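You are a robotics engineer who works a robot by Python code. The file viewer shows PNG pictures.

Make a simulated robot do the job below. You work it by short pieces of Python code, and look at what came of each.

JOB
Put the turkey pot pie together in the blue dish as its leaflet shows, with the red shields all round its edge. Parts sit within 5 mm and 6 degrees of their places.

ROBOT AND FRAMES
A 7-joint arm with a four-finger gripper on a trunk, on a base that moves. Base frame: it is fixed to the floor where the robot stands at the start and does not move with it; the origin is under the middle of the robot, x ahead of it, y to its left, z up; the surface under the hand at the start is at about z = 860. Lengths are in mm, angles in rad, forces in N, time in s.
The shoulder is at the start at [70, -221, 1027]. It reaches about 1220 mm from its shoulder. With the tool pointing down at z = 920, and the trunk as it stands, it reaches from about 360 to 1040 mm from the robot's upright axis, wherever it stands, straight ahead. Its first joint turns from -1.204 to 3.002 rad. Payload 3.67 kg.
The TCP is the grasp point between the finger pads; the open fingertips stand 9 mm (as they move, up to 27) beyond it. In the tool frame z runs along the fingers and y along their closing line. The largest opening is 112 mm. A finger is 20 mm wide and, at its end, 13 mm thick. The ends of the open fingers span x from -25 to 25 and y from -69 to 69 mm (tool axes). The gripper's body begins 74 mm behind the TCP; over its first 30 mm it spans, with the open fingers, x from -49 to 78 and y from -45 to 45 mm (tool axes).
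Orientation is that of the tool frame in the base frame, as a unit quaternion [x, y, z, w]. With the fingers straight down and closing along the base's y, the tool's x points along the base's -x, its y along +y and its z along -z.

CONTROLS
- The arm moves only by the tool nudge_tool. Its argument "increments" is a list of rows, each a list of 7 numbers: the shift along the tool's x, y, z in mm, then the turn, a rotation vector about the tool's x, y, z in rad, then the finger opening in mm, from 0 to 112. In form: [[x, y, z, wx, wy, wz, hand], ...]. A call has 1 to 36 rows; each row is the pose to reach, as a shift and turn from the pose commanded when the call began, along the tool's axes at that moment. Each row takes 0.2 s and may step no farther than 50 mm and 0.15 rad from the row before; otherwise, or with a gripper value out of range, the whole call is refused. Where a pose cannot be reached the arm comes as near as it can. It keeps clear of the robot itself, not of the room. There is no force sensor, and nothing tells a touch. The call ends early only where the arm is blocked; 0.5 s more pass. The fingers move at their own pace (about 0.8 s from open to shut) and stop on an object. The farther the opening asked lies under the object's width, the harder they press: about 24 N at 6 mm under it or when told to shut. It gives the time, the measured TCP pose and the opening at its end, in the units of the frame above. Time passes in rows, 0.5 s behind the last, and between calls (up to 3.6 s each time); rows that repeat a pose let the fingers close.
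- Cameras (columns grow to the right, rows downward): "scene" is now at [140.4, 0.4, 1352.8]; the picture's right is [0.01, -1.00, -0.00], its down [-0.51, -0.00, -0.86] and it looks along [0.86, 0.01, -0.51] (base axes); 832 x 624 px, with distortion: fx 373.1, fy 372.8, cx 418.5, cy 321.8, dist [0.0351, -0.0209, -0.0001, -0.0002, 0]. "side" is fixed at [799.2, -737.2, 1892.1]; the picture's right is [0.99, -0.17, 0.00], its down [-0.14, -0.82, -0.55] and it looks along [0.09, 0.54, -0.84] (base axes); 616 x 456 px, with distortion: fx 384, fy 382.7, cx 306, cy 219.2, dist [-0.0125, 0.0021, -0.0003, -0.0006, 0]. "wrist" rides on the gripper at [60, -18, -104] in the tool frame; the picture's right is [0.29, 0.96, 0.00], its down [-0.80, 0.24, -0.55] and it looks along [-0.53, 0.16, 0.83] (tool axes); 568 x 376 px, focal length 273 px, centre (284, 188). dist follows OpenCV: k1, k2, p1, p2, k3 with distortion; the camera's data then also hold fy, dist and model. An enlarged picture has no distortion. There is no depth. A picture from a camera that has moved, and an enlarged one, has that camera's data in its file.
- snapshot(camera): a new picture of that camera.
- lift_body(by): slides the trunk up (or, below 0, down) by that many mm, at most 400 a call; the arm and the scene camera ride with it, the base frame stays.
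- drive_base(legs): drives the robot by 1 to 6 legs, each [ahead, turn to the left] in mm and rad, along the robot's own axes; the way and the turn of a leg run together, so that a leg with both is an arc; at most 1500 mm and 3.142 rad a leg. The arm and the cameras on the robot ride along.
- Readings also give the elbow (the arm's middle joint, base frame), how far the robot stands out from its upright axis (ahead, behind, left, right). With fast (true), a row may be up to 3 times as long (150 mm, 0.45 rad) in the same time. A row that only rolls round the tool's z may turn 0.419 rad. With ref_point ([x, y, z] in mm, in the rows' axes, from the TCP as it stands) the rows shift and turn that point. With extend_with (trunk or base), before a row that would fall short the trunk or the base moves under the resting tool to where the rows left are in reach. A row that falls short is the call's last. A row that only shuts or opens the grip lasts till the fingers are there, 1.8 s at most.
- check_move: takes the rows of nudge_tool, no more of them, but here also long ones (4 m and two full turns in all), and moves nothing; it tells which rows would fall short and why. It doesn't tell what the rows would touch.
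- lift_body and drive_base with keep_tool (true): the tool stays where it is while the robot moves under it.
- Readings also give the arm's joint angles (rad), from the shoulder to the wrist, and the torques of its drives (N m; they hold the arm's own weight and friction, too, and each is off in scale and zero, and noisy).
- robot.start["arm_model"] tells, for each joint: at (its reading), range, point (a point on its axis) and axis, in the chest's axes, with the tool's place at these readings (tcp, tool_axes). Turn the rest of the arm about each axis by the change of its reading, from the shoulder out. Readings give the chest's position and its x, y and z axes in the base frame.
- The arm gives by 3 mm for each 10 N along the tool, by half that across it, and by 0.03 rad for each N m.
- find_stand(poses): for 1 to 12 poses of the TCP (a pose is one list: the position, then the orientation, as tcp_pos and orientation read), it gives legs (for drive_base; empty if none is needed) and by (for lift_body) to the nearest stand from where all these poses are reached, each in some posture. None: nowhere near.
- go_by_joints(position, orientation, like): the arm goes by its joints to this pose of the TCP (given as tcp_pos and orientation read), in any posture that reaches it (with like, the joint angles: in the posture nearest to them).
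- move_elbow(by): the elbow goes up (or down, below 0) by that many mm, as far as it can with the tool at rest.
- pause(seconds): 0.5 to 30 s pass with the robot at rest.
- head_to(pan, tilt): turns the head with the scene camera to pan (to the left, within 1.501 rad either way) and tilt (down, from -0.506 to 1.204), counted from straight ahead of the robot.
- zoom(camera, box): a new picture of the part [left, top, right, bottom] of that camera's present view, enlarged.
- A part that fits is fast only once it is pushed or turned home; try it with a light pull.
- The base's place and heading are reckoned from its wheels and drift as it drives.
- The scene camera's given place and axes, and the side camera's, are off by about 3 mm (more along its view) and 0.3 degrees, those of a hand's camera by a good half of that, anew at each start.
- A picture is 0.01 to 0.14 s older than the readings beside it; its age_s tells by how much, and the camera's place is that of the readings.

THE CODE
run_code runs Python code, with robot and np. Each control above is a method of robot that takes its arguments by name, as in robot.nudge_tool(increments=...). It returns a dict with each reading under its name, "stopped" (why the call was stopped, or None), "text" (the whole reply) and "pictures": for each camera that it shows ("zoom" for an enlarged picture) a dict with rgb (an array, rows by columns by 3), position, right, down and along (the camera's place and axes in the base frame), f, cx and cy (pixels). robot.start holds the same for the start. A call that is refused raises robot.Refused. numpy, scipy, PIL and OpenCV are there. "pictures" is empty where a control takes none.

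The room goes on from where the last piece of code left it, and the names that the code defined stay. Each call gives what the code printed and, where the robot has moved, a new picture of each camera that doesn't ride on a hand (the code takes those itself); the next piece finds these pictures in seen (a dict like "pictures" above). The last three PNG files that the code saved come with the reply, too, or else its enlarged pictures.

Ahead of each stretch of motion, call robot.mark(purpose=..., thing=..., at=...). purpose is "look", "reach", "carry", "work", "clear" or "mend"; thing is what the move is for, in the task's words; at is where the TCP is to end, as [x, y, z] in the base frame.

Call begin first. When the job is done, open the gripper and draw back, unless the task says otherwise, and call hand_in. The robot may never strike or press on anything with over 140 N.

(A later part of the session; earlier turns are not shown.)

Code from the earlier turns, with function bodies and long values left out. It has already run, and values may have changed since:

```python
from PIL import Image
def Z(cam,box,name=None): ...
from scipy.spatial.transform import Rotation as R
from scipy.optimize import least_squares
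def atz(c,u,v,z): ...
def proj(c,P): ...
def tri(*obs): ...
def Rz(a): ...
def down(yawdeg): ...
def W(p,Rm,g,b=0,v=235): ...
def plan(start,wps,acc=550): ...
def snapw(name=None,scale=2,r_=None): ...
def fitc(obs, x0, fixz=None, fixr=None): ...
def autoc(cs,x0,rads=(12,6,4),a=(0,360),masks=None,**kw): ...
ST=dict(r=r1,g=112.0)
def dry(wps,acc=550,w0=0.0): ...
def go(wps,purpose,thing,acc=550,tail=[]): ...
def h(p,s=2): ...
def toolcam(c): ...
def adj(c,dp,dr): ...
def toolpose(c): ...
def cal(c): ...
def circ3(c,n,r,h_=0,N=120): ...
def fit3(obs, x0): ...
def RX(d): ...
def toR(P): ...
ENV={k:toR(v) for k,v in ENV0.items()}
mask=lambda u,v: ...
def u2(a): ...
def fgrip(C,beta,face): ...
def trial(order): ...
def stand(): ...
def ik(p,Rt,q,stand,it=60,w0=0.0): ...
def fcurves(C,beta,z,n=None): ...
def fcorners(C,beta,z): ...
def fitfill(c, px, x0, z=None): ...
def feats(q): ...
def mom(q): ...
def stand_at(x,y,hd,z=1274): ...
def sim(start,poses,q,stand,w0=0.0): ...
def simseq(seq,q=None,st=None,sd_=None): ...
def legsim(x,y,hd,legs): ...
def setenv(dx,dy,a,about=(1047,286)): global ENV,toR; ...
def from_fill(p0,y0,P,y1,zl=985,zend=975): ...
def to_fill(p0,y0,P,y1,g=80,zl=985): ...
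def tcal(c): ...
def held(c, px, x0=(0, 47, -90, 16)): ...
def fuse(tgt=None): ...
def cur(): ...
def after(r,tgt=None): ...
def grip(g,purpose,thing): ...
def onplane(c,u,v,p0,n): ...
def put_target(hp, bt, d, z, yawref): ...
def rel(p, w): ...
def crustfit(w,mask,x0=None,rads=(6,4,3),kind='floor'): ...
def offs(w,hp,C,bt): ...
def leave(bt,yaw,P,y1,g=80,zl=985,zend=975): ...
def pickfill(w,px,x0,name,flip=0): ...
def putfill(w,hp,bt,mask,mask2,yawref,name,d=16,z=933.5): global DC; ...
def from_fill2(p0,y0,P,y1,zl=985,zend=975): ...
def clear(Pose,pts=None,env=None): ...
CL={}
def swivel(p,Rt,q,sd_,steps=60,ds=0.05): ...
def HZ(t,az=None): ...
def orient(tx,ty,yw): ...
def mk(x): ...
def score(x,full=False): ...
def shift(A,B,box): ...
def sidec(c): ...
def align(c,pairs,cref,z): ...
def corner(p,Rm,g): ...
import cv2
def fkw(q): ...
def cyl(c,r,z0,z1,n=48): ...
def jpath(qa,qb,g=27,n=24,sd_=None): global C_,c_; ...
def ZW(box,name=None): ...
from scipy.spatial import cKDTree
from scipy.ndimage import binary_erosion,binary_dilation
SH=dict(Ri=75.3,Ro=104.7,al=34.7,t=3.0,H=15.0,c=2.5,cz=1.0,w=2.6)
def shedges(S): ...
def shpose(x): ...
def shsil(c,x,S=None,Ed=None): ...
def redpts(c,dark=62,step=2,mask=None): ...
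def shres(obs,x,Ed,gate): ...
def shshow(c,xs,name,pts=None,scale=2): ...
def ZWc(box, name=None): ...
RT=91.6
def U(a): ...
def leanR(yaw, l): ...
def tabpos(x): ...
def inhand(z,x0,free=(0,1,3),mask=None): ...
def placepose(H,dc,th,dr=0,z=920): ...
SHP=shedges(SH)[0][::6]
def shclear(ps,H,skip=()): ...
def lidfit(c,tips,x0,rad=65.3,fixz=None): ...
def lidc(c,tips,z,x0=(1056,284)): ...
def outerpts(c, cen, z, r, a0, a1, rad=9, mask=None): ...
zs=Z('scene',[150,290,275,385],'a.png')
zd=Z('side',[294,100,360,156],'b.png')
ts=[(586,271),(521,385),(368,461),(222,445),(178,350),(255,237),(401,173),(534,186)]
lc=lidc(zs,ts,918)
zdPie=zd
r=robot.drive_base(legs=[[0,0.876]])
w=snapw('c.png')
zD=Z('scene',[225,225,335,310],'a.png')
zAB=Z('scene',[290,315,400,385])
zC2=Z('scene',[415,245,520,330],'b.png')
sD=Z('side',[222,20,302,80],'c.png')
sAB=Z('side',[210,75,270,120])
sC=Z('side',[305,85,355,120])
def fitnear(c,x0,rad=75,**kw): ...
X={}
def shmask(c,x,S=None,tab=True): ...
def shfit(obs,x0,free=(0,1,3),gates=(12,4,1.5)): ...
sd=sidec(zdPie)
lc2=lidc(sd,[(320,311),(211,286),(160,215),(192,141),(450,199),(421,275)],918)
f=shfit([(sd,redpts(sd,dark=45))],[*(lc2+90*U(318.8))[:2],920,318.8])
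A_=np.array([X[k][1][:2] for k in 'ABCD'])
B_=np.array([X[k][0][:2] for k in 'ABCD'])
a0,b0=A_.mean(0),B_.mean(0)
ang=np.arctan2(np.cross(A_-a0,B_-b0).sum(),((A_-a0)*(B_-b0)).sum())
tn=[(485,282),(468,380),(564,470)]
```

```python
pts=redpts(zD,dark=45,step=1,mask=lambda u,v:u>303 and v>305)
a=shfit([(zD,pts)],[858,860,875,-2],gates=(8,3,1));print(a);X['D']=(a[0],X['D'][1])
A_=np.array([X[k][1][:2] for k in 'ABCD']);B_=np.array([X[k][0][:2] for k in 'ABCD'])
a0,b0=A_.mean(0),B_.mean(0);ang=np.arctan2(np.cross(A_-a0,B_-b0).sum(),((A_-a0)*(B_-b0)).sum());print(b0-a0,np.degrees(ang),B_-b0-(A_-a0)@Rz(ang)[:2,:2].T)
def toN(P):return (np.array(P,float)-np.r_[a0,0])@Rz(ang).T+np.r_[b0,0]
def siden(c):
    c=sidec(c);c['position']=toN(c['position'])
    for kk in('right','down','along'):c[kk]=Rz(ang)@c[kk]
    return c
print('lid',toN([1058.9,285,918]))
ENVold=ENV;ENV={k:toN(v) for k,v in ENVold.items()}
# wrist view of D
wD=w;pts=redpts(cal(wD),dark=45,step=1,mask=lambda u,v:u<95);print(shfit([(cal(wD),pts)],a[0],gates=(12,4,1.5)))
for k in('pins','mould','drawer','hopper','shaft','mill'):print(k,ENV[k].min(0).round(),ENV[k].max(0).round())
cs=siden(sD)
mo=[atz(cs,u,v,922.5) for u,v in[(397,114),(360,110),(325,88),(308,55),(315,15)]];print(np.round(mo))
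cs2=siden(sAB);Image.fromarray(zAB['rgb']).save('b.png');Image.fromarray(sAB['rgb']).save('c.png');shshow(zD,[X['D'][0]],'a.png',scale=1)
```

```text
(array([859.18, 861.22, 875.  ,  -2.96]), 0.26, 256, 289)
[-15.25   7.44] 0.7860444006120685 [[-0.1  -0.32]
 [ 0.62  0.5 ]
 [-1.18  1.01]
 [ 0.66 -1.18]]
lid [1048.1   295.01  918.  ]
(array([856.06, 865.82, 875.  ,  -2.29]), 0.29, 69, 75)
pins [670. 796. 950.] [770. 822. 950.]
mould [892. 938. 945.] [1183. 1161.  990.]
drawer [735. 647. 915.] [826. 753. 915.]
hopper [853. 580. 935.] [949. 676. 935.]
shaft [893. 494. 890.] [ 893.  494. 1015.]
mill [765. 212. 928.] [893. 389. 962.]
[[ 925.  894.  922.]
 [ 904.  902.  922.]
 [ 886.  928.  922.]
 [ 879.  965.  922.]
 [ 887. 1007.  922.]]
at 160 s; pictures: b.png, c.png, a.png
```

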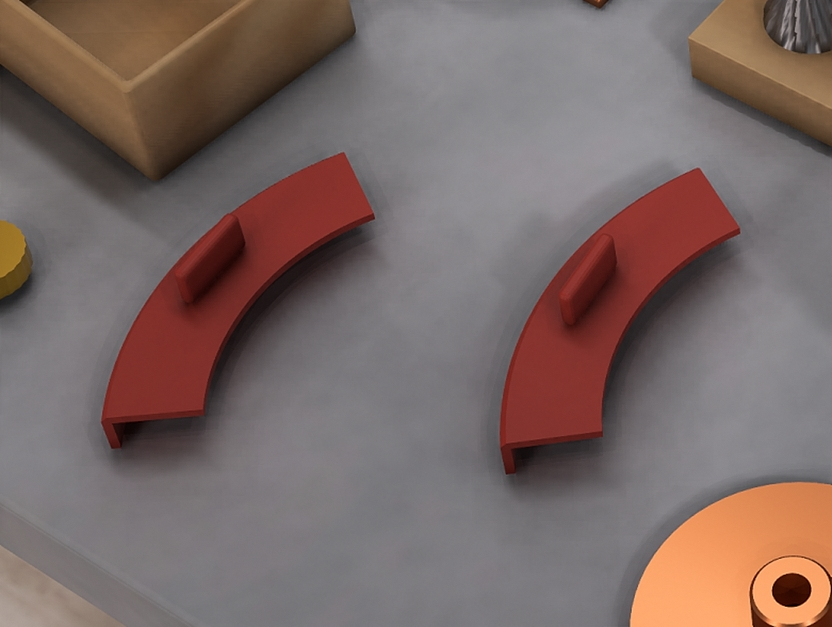

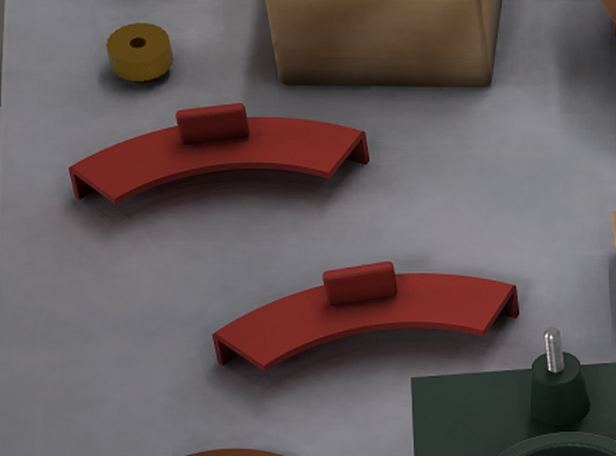

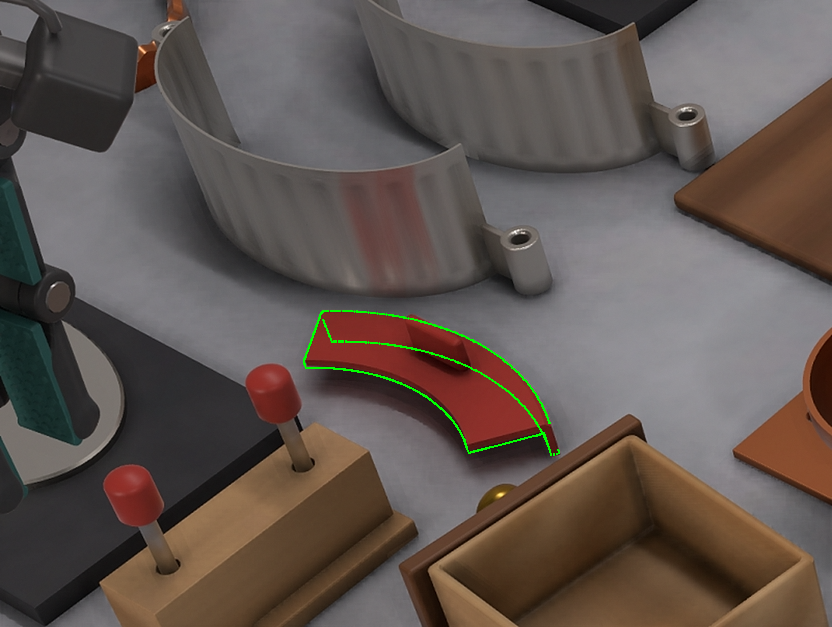

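```python
def poly(pts,z0,z1,n=6):
    pts=np.array(pts,float)[:,:2];L=np.concatenate([np.linspace(pts[i],pts[i+1],max(2,int(np.linalg.norm(pts[i+1]-pts[i])/4))) for i in range(len(pts)-1)])
    return np.concatenate([np.c_[L,np.full(len(L),z)] for z in np.linspace(z0,z1,n)])
ENV['mould2']=poly(mo,865,923)
ENV['pins']=np.r_[cyl((776,836),9,900,951,12),cyl((716,840),9,900,951,12),poly([(700,825),(795,823),(795,848),(700,850)],865,905)]
cd=[atz(zAB,158,180,860),atz(zAB,355,30,860)];print(cd)
ENV['drawer']=np.r_[poly([(cd[0][0],cd[0][1]),(cd[1][0],cd[1][1]),(850,752),(745,756),(cd[0][0],cd[0][1])],865,908)]
DC3=np.array([1046.5,297,0.]);PSI=85.6
xD=np.array([857.8,864,875,-2.5]);tb=tabpos(xD);Rg=down(xD[3]+90)
wps=[W([tb[0]-8,tb[1]-3,1025],Rg,22,(70,45)),W([tb[0],tb[1],945],Rg,22)]
q_,s_,o_=simseq([('toD',wps),('down',[W([tb[0],tb[1],903.5],Rg,22)])]);print(CL)
if o_[0]['clear'][0]>15 and o_[0]['err']<1:
    r=go(wps,'reach','red shield');w=snapw('c.png');z1=ZW([235,0,375,200],'a.png')
```

```text
[array([742.04, 665.39, 860.  ]), array([827.29, 651.28, 860.  ])]
toD [ 1.76  0.01  0.61  0.77 -0.68 -1.13 -0.11] n 8 err 0.0 (22, 'mould2', 'fing', 7) mar 0.42 2 dq 0.14 [ 769.  426. 1344.] mom -7.9 -8.1
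down [ 1.7   0.    0.61  0.73 -0.68 -1.11 -0.12] n 3 err 0.0 (17, 'mould2', 'knu', 1) mar 0.4 2 dq 0.03 [ 766.  431. 1314.] mom -8.2 -8.4
{'leaf': (183, 'upper'), 'alm': (520, 'upper'), 'wall': (292, 'fore'), 'mill': (285, 'upper'), 'shaft': (220, 'fore'), 'hopper': (123, 'cam'), 'drawer': (86, 'fing'), 'pins': (29, 'prox'), 'mould': (50, 'knu'), 'table': (381, 'upper'), 'pie': (373, 'upper'), 'stand': (415, 'upper'), 'ball': (530, 'upper'), 'mould2': (17, 'knu')}
t=162.4 stop=None tcp=[859.4 863.2 944.5] gap=22.0 q=[1.768, 0.007, 0.59, 0.768, -0.649, -1.134, -0.117] elbow=[764.3, 425.5, 1343.9] lean=0.0002 err=[ 0.   -0.73 -0.5 ] [ 0.29 -0.12  0.03] rot=[-0.16  0.   -0.09]
at 162 s; pictures: scene, side, c.png, a.png
```

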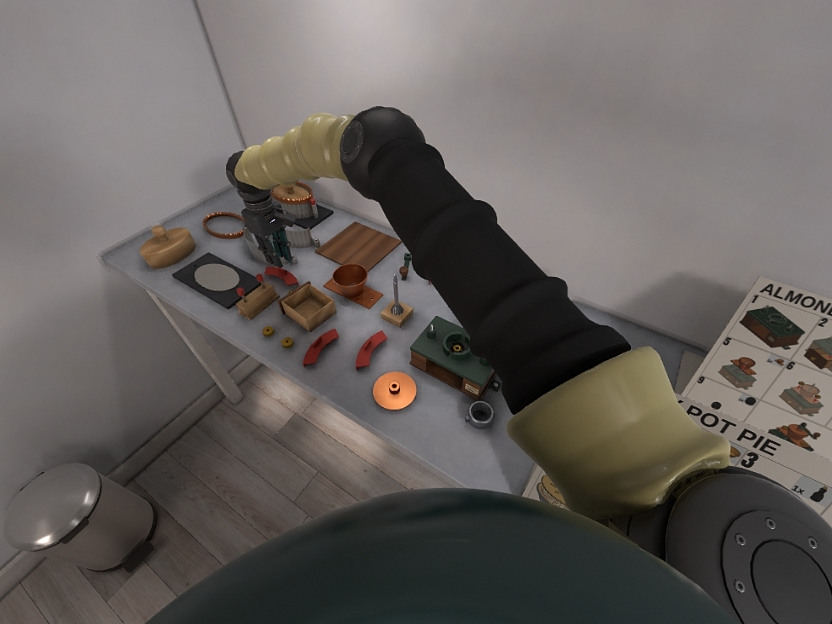

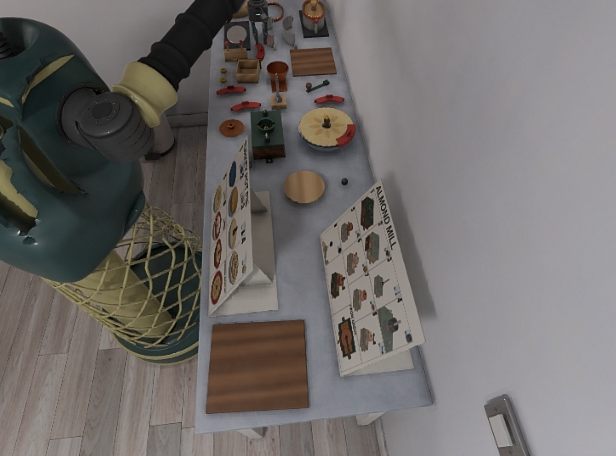

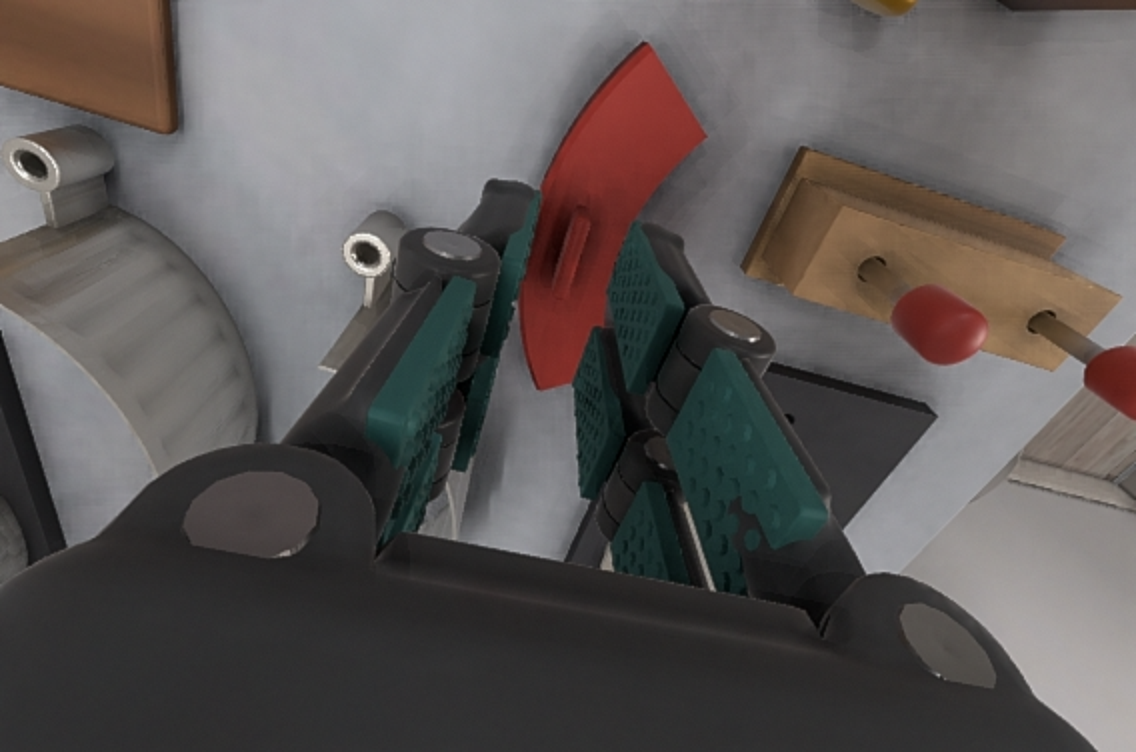

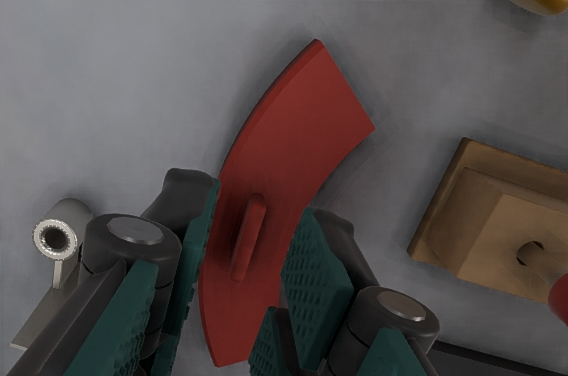

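```python
def meas(z,x0,mask=None):
    c=cal(z);pts=redpts(c,dark=45,step=1,mask=mask);P=np.array([atz(c,u,v,x0[2]) for u,v in pts]);pts=pts[np.linalg.norm(P[:,:2]-x0[:2],axis=1)<72]
    a=shfit([(c,pts)],x0,gates=(8,3,1));b=shfit([(c,pts)],a[0],free=(0,1,2,3),gates=(3,1));print(a,b);return a,b
def grasp(x,z,yw,LE=0,g=20):
    Rg=leanR(yw,LE);pg=tabpos(x)+U(yw+180)*20*np.sin(np.radians(LE));pg[2]=x[2]+1.5+27*np.cos(np.radians(LE))+25*np.sin(np.radians(LE))
    pg=rel(pg,z);print('grasp at',pg)
    return go([W(pg+[0,0,20],Rg,g,10,v=120),W(pg,Rg,g,v=70)],'reach','red shield',tail=[0])
a,b=meas(z1,xD)
if a[1]<0.35 and abs(b[0][2]-875)<3:
    xD=b[0];r=grasp(xD,z1,xD[3]+90,g=22);w=snapw('c.png');z1=ZW([240,0,400,160],'a.png')
    fD,HD=inhand(z1,xD,mask=lambda u,v:v<205 or (u>305 and v<250));print(fD,HD[0]+HD[1]@[RT,0,0],np.degrees(R.from_matrix(HD[1]).as_euler('zyx')))
```

```text
(array([854.57, 864.3 , 875.  ,  -1.77]), 0.24, 381, 401) (array([854.57, 864.3 , 874.93,  -1.78]), 0.24, 381, 401)
grasp at [855.97 864.08 903.24]
t=164.0 stop=None tcp=[855.3 864.5 903.2] gap=5.2 q=[1.7, 0.0, 0.611, 0.728, -0.686, -1.114, -0.129] elbow=[762.7, 431.0, 1311.9] lean=0.0002 err=[-0.67  0.42 -0.04] [ 1.08  2.27 -1.13] rot=[-0.16  0.16  0.16]
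(array([854.9 , 865.01, 874.93,  -1.42]), 0.28, 155, 155) [ 1.33  0.56 27.18] [ 90.34   0.15 179.89]
at 164 s; pictures: scene, side, c.png, a.png
```

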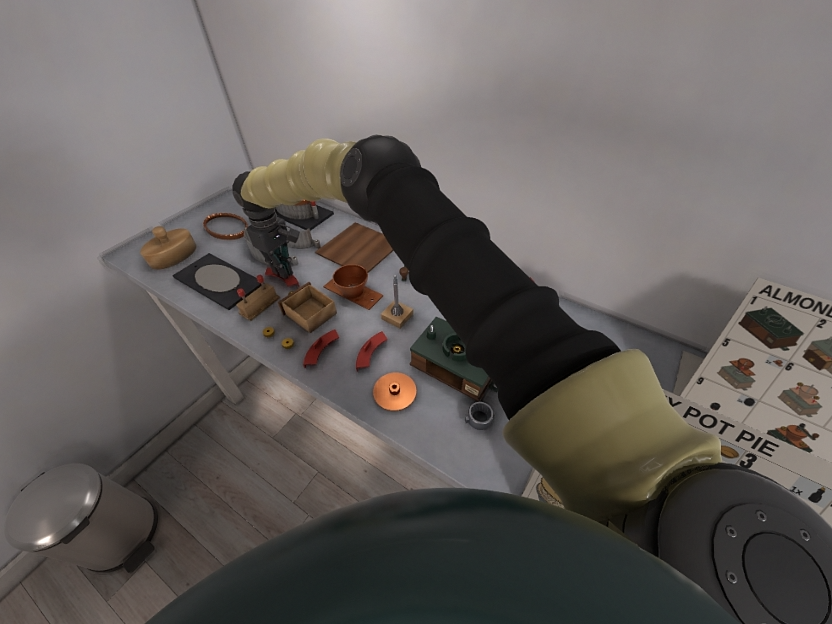

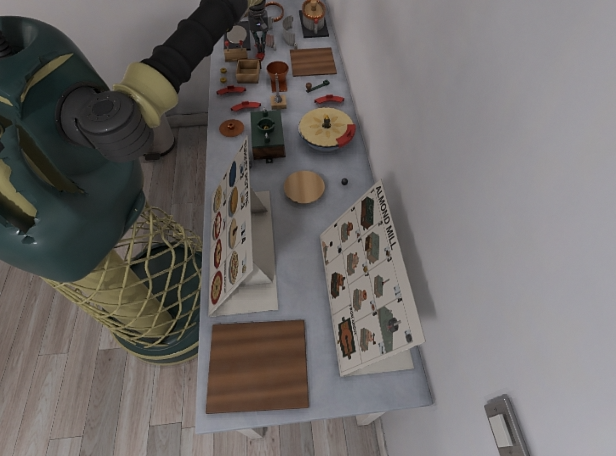

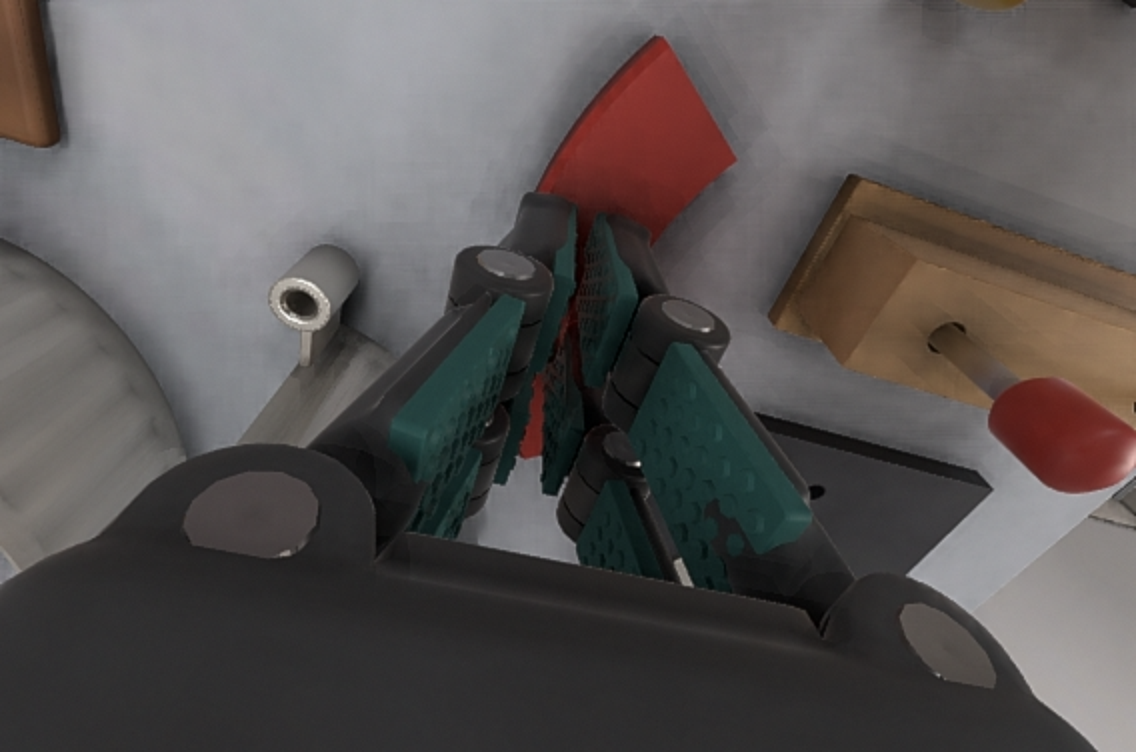

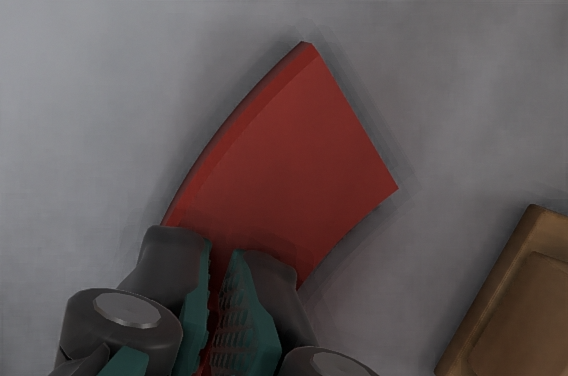

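```python
def atpose(z,P):
    # the same wrist picture, as seen from tool pose P
    p,Rm=toolpose(z);Q=P[1]@Rm.T;c=dict(z);c.pop('_f',None);c['position']=P[0]+Q@(np.array(z['position'])-p)
    for k in('right','down','along'):c[k]=Q@np.array(z[k])
    return c
M1=lambda u,v:v<205 or (u>305 and v<250)
zz=atpose(z1,cur());x0=xD.copy();x0[2]=875
fD,HD=inhand(zz,x0,mask=M1);print(fD,HD[0]+HD[1]@[RT,0,0],np.degrees(R.from_matrix(HD[1]).as_euler('zyx')))
f2,H2=inhand(zz,fD[0],free=(0,1,2,3),mask=M1);print(f2,H2[0]+H2[1]@[RT,0,0])
def shpts(x):o,Rm=shpose(x);return np.r_[SHP,[[RT,j,15] for j in range(-14,15,4)]]@Rm.T+o
ENV['sE']=shpts([*(DC3+90*U(PSI+234))[:2],918,PSI+234])
pp,Rp=placepose(HD,DC3,PSI+162,0.5,z=918);print(pp)
p0,R0,_=cur()
wps=[W(p0+[0,0,105],R0,0,(40,60)),W((1015,620,1020),down(50),0,150),W((1020,330,1025),down(-8),0,80),W(pp+[0,0,60],Rp,0,(50,30)),W(pp+[0,0,20],Rp,0,v=120)]
q_,s_,o_=simseq([('carry',wps)]);print(shclear(plan(cur(),wps),HD,skip=('table',)))
```

```text
(array([853.81, 863.67, 875.  ,  -1.49]), 0.3, 155, 155) [ 1.32  0.65 27.85] [  90.23    0.1  -179.98]
(array([853.94, 863.67, 876.82,  -1.17]), 0.27, 155, 155) [ 1.31  0.52 26.03]
[1012.43  210.72  945.84]
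carry [ 2.55  0.53 -0.37  2.06 -0.54 -0.37  1.27] n 20 err 0.0 (22, 'pie', 'fing', 19) mar 0.36 1 dq 0.13 [ 868.   66. 1623.] mom 27.5 27.5
[('pie', (7, 19)), ('sE', (8, 19)), ('pins', (30, 0)), ('mould2', (30, 0))]
at 164 s; pictures: none, as the robot has not moved
```

```python
r=go(wps,'carry','red shield')
w=snapw('c.png');zl=ZW([240,0,568,240]);Image.fromarray(zl['rgb']).resize((1136,752),Image.BICUBIC).save('a.png');zd=Z('side',[294,100,360,156],'b.png')
```

```text
t=168.6 stop=None tcp=[1013.4  209.5  964.4] gap=5.2 q=[2.548, 0.522, -0.374, 2.07, -0.518, -0.365, 1.248] elbow=[865.3, 67.9, 1624.5] lean=0.0006 err=[ 0.97 -1.22 -1.44] [ 0.68 -2.55 -0.13] rot=[ 0.19 -0.02  0.14]
at 169 s; pictures: scene, side, c.png, a.png, b.png
```

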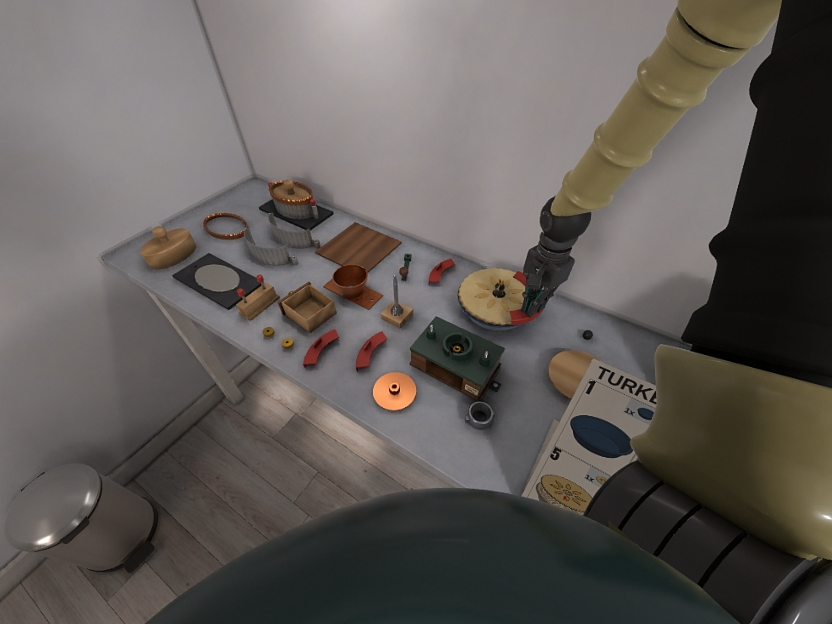

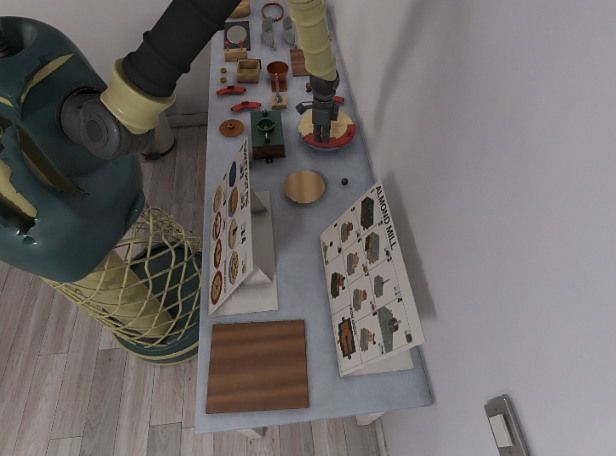

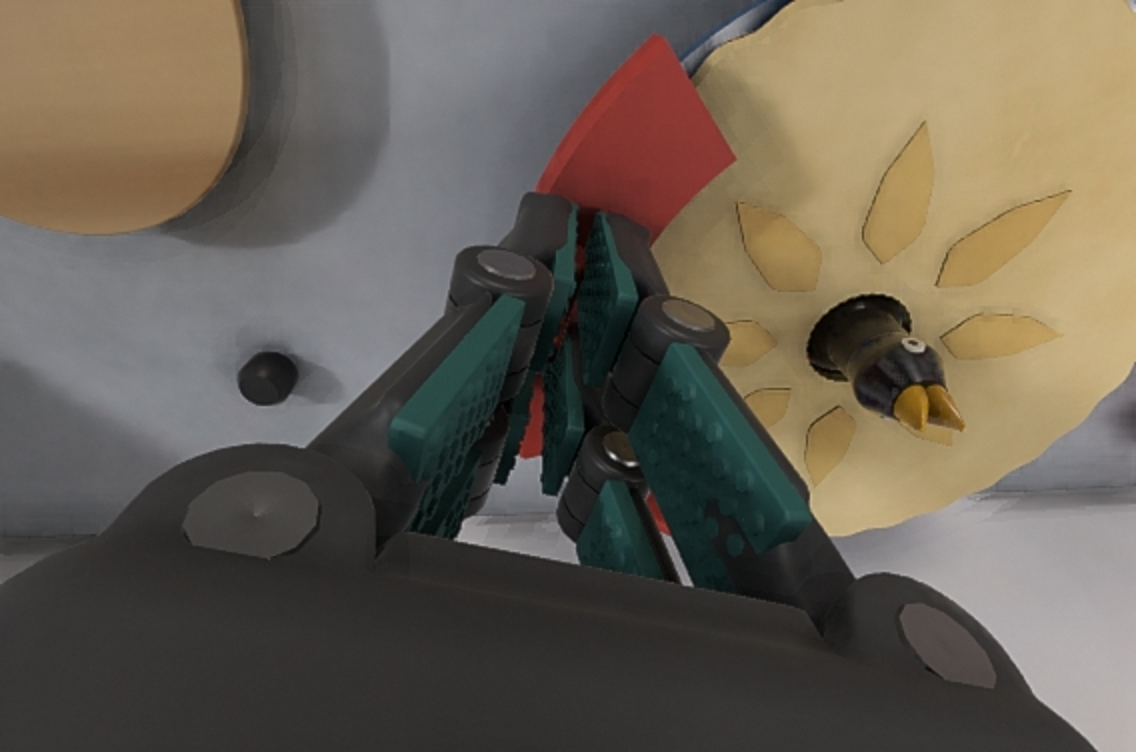

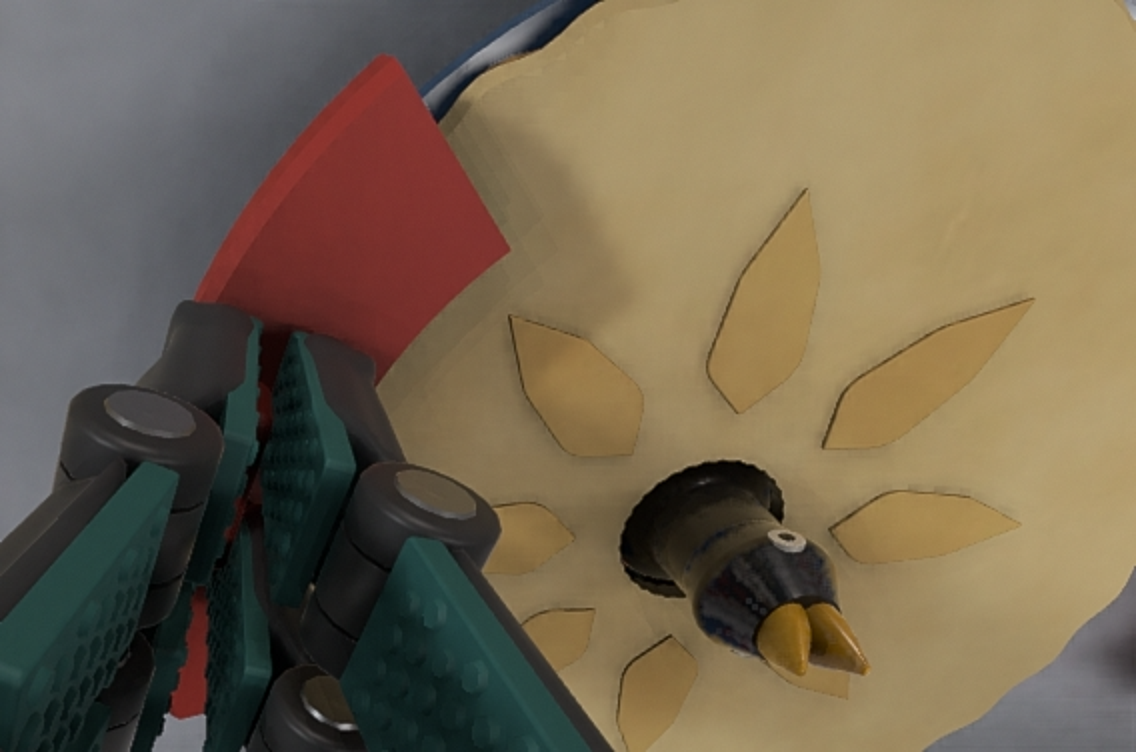

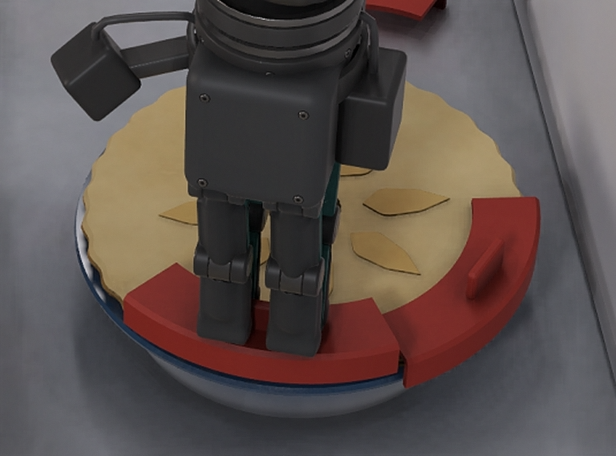

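```python
def align_to(z,tips2x,H,th_off,dr=0.5):
    zz=atpose(z,cur());tl=np.array(tips2x,float)/2-0.25
    lf=lidfit(cal(zz),tl,[*DC3[:2],916,PSI],rad=65.25);p,Rm,_=cur();o=p+Rm@H[0];Rs=Rm@H[1]
    dc=lf[0][:2]+RING;th=lf[0][3]+th_off
    pp,Rp=placepose(H,dc,th,dr,z=lf[0][2]+2.0)
    print('lid',lf,'shield centre',o.round(2),'az',np.degrees(np.arctan2(Rs[1,0],Rs[0,0])).round(2)%360,'want',th,'move',(pp-p).round(2));return pp,Rp,lf[0]
RING=np.array([-1.2,0.5])
pp,Rp,lf=align_to(zl,[(509,315),(807,187),(1034,298),(1021,523),(848,698)],HD,162)
zs=Z('scene',[450,255,560,340],'a.png');sd=siden(zd)
print(tri((sd,372,298),(zs,0,0)) if 0 else '')
```

```text
lid (array([1047.97,  303.62,  915.15,   86.33]), np.float64(0.65)) shield centre [1046.75  295.38  937.64] az 247.69 want 248.32999999999998 move [  0.82   7.95 -20.33]
at 169 s; pictures: a.png
```

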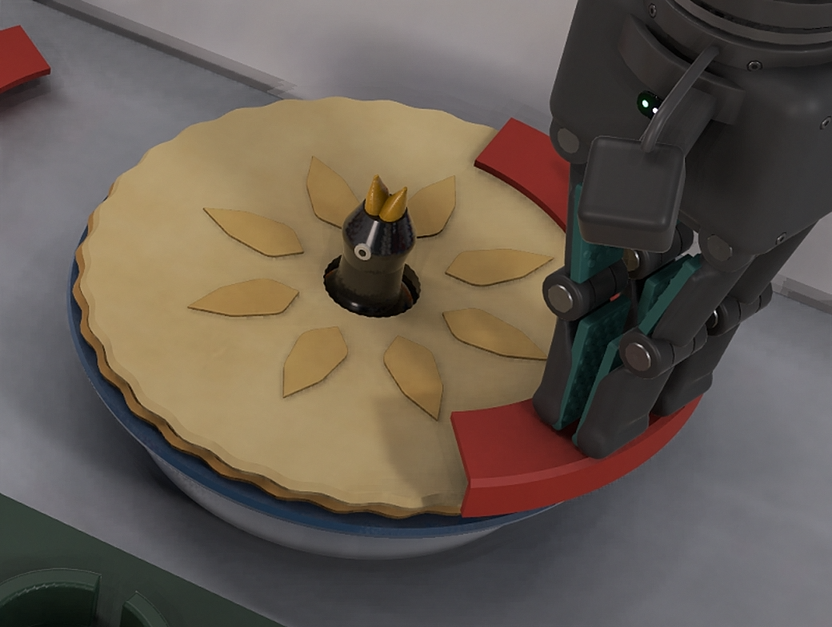

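```python
k1=tri((zs,452,414),(sd,177,263));print(k1)
T_=[tri((zs,*a),(sd,*b)) for a,b in[((439,420),(211,286)),((283,397),(160,215)),((187,308),(192,141)),((456,176),(450,199)),((553,257),(421,275))]]
print(T_)
az=np.array([135,90,45,-90,-135])+86.3
lcs=np.mean([t[0]-65.25*U(a) for t,a in zip(T_,az)],0);print('lid',lcs,'corner-lid',k1[0]-lcs)
p,Rm,_=cur();print('wrist corner-lid',p+Rm@(HD[0]+HD[1]@(76*U(-34.75)))-lf[:3])
```

```text
(array([982.56, 250.13, 936.52]), [0.0, 0.0])
[(array([999.18, 256.61, 914.42]), [0.3, 0.3]), (array([984.39, 305.09, 913.44]), [0.2, 0.2]), (array([1006.5 ,  349.7 ,  913.81]), [0.0, 0.0]), (array([1115.01,  294.36,  913.46]), [0.1, 0.1]), (array([1092.51,  250.34,  912.94]), [0.5, 0.5])]
lid [1049.32  299.83  913.62] corner-lid [-66.76 -49.7   22.9 ]
wrist corner-lid [-65.01 -49.55  22.39]
at 169 s; pictures: none, as the robot has not moved
```

```python
pp,Rp,lf=align_to(zl,[(509,315),(807,187),(1034,298),(1021,523),(848,698)],HD,161.8,dr=0.2)
pp[2]-=0.3
r=go([W(pp+[0,0,17],Rp,0,4,v=60),W(pp,Rp,0,v=45)],'carry','red shield')
w=snapw();zl=ZW([240,0,568,240]);Image.fromarray(zl['rgb']).resize((1136,752),Image.BICUBIC).save('a.png');zd=Z('side',[300,112,360,158],'b.png');zs=Z('scene',[480,280,560,340],'c.png')
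```

```text
lid (array([1047.97,  303.62,  915.15,   86.33]), np.float64(0.65)) shield centre [1046.75  295.38  937.64] az 247.69 want 248.13 move [  0.63   8.35 -20.33]
t=169.6 stop=None tcp=[1013.1  217.9  944.1] gap=5.2 q=[2.494, 0.52, -0.349, 2.053, -0.513, -0.337, 1.248] elbow=[876.6, 85.2, 1608.6] lean=0.0004 err=[-0.51  0.09 -0.59] [-0.15 -0.47  0.59] rot=[0.21 0.09 0.09]
at 170 s; pictures: scene, side, a.png, b.png, c.png
```

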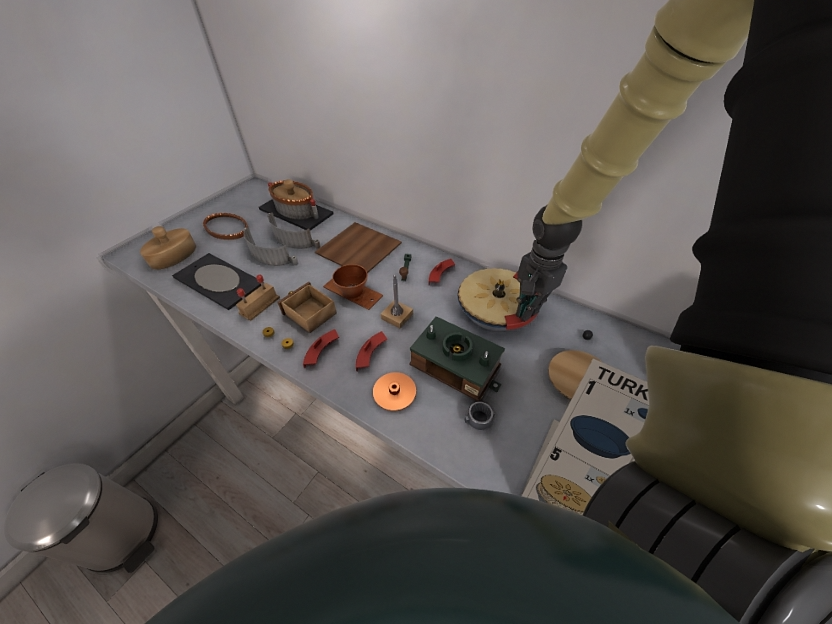

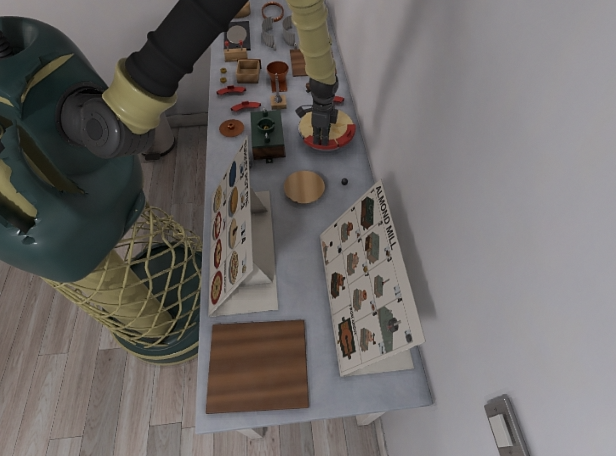

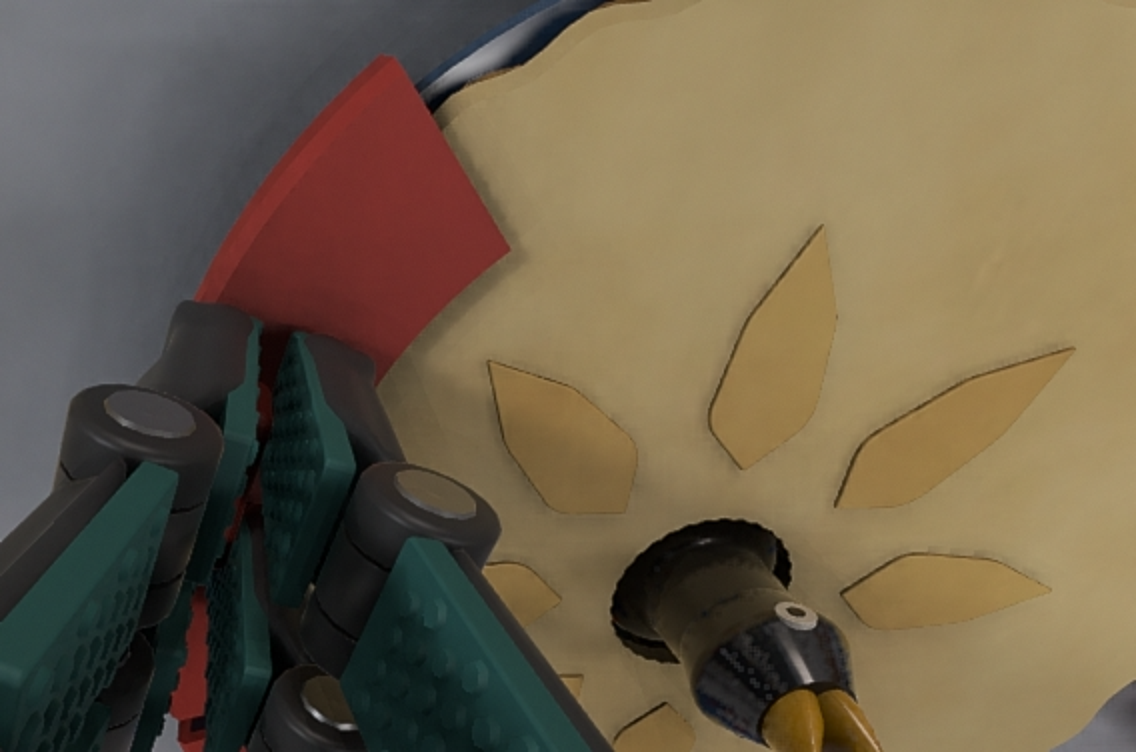

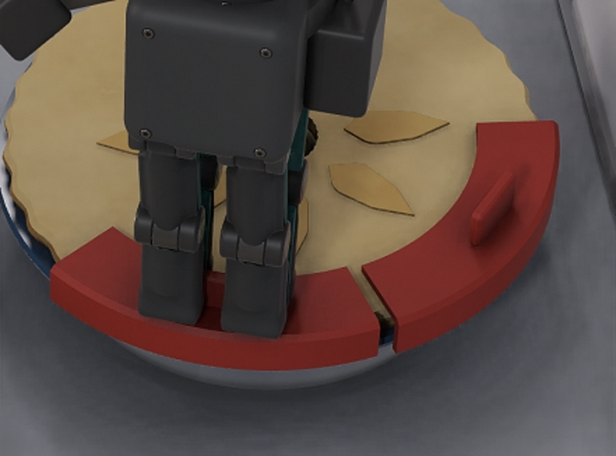

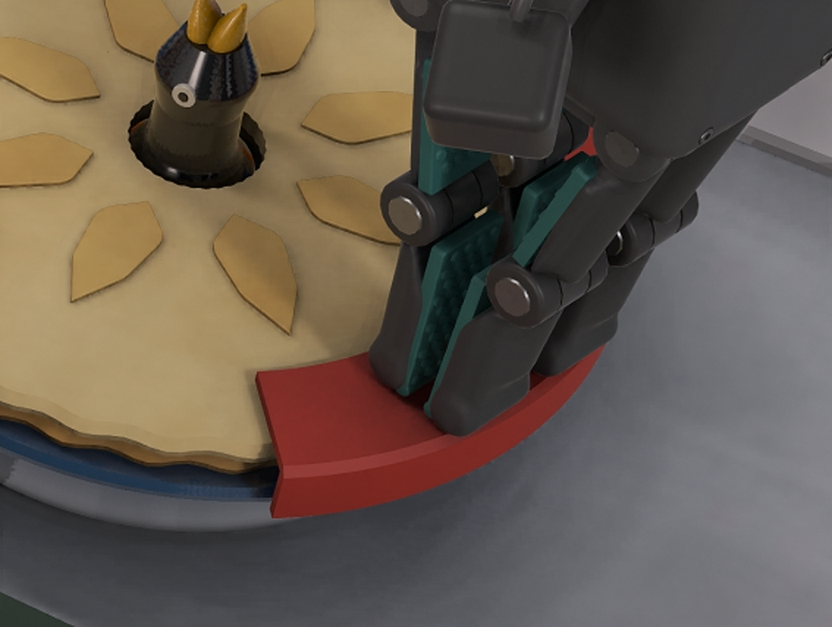

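```python
print(align_to(zl,[(488,360),(823,223),(1075,348),(1051,589)],HD,161.8,dr=0.2)[2])
DC3=np.array([1046.8,304.1,0.]);PSI=86.3
for k in ENV:ENV[k]=ENV[k]+[-1.5,4,0]
ENV['pie']=np.r_[cyl(DC3,101,880,915),cyl(DC3,12,920,962,12)]
ENV['sE']=shpts([*(DC3+90*U(PSI+234))[:2],918,PSI+234]);ENV['sD']=shpts([*(DC3+90*U(PSI+162))[:2],918,PSI+162])
def release_to(wps,thing='red shield',g=20,purpose='reach',split=1):
    st=cur();p0,R0,_=st;ps=plan((p0,R0,g),wps)
    q_,info=sim(st,ps[2:],np.array(ST['r']['joint angles']),stand(),0.0);print(q_,info)
    assert info['clear'][0]>10 and info['err']<1
    grip(g,'clear',thing);ST['est']=(p0,R0)
    return go(wps,purpose,thing)
xC=np.array([1096,497,875,87.]);tb=tabpos(xC);Rg=leanR(xC[3]-90,5);p0,R0,_=cur()
wps=[W(p0+[0,0,68],R0,20,(40,50)),W([tb[0]-8,tb[1]-40,1010],Rg,22,(90,40)),W([tb[0]-4,tb[1],946],Rg,22)]
r=release_to(wps)
w=snapw('c.png');z1=ZW([205,0,345,200],'a.png');zd=Z('side',[294,100,360,156],'b.png')
```

```text
lid (array([1048.55,  303.06,  915.26,   86.25]), np.float64(0.58)) shield centre [1046.39  303.88  916.96] az 248.19 want 248.05 move [ 0.68 -0.39  0.41]
[1048.55  303.06  915.26   86.25]
[ 2.17  0.37  0.03  1.5  -0.5  -0.64  1.13] {'n': 8, 'err': 0.0, 'clear': (23, 'pie', 'fing', 1), 'margin': array([0.39, 0.77, 2.27, 0.51, 2.35, 1.36, 1.78]), 'dq': 0.1, 'elbow': array([ 878.,  235., 1518.]), 'mom': 25.3, 'momend': 18.0}
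t=170.1 stop=None tcp=[1012.4  217.4  944.9] gap=20.0 q=[2.496, 0.52, -0.349, 2.053, -0.513, -0.337, 1.248] elbow=[876.6, 85.2, 1608.6] lean=0.0002 err=[-0.99 -0.28  0.21] [ 0.29 -0.24  1.16] rot=[ 0.12 -0.03  0.03]
t=172.6 stop=None tcp=[1091.2  498.3  947.9] gap=21.0 q=[2.175, 0.367, 0.033, 1.501, -0.501, -0.642, 1.14] elbow=[878.3, 233.6, 1523.1] lean=0.0009 err=[-0.88 -0.3   1.9 ] [ 0.71 -0.73  0.98] rot=[ 0.03  0.18 -0.21]
at 173 s; pictures: scene, side, c.png, a.png, b.png
```

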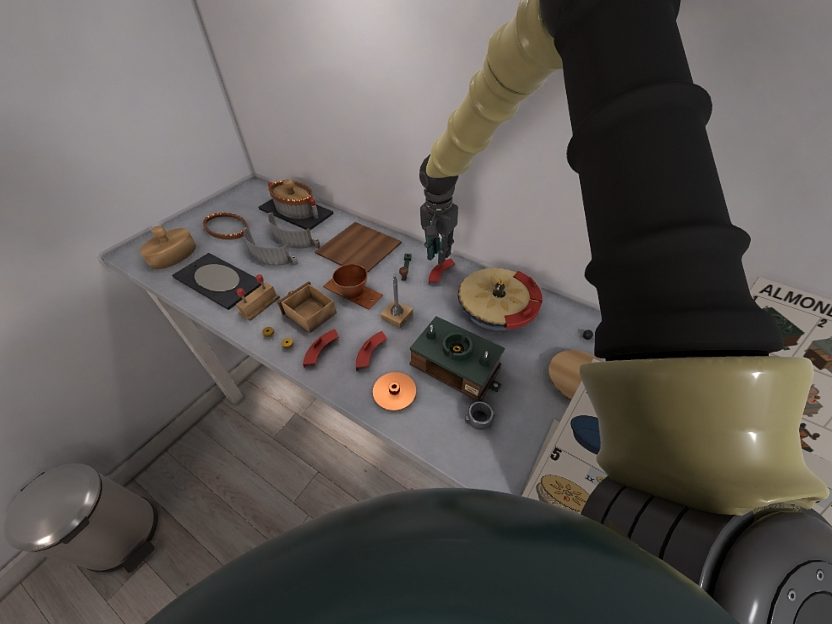

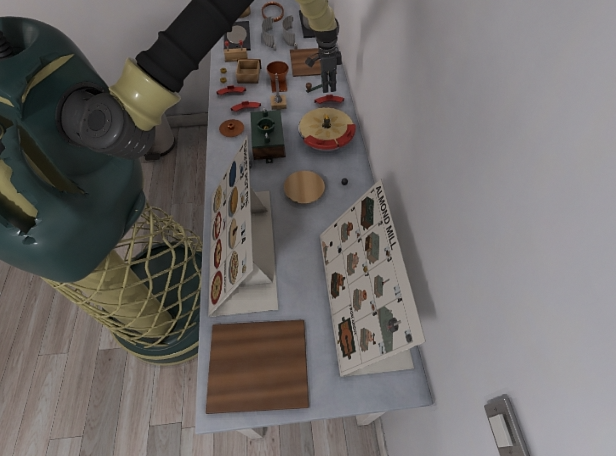

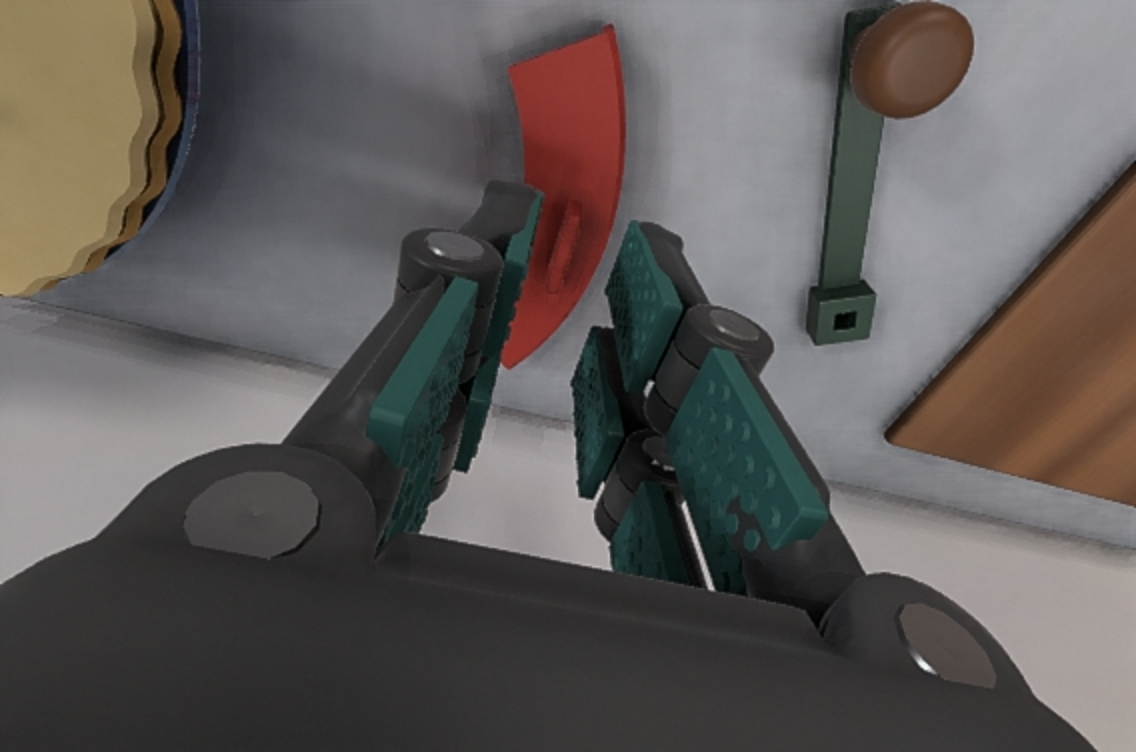

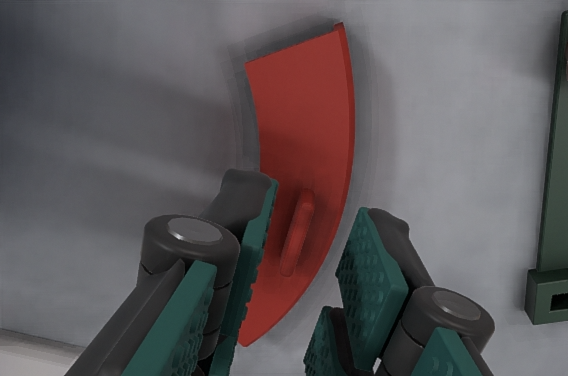

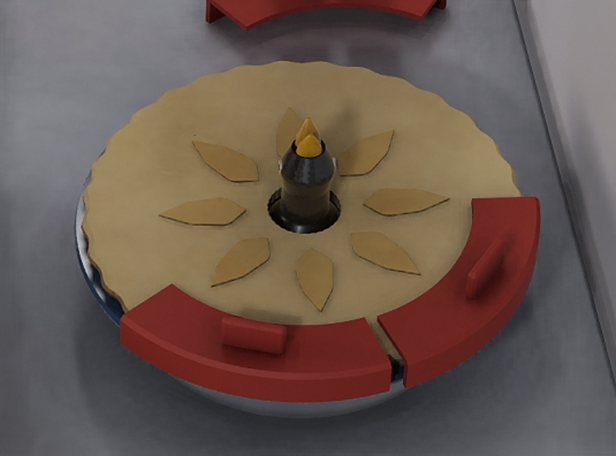

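```python
zz=atpose(z1,cur());a,b=meas(zz,xC,mask=lambda u,v:not(u<285 and 165<v<338))
M2=lambda u,v:v<200 or (u>330 and v<260)
if a[1]<0.35 and abs(b[0][2]-875)<3:
    xC=b[0].copy();xC[:3]=(a[0][:3]+b[0][:3])/2
    r=grasp(xC,zz,xC[3]-90,LE=5,g=21);w=snapw('c.png');z1=ZW([200,0,360,160],'a.png')
```

```text
(array([1097.99,  496.48,  875.  ,   86.48]), 0.2, 502, 507) (array([1098.13,  496.7 ,  873.77,   86.75]), 0.14, 502, 507)
grasp at [1096.41  498.29  904.96]
t=174.1 stop=None tcp=[1097.1  498.1  902.7] gap=5.1 q=[2.103, 0.37, 0.038, 1.464, -0.492, -0.606, 1.126] elbow=[884.8, 247.5, 1489.9] lean=0.0005 err=[ 0.69 -0.19 -2.26] [ 1.1   0.13 -1.07] rot=[-0.08  0.3  -0.08]
at 174 s; pictures: scene, side, c.png, a.png
```

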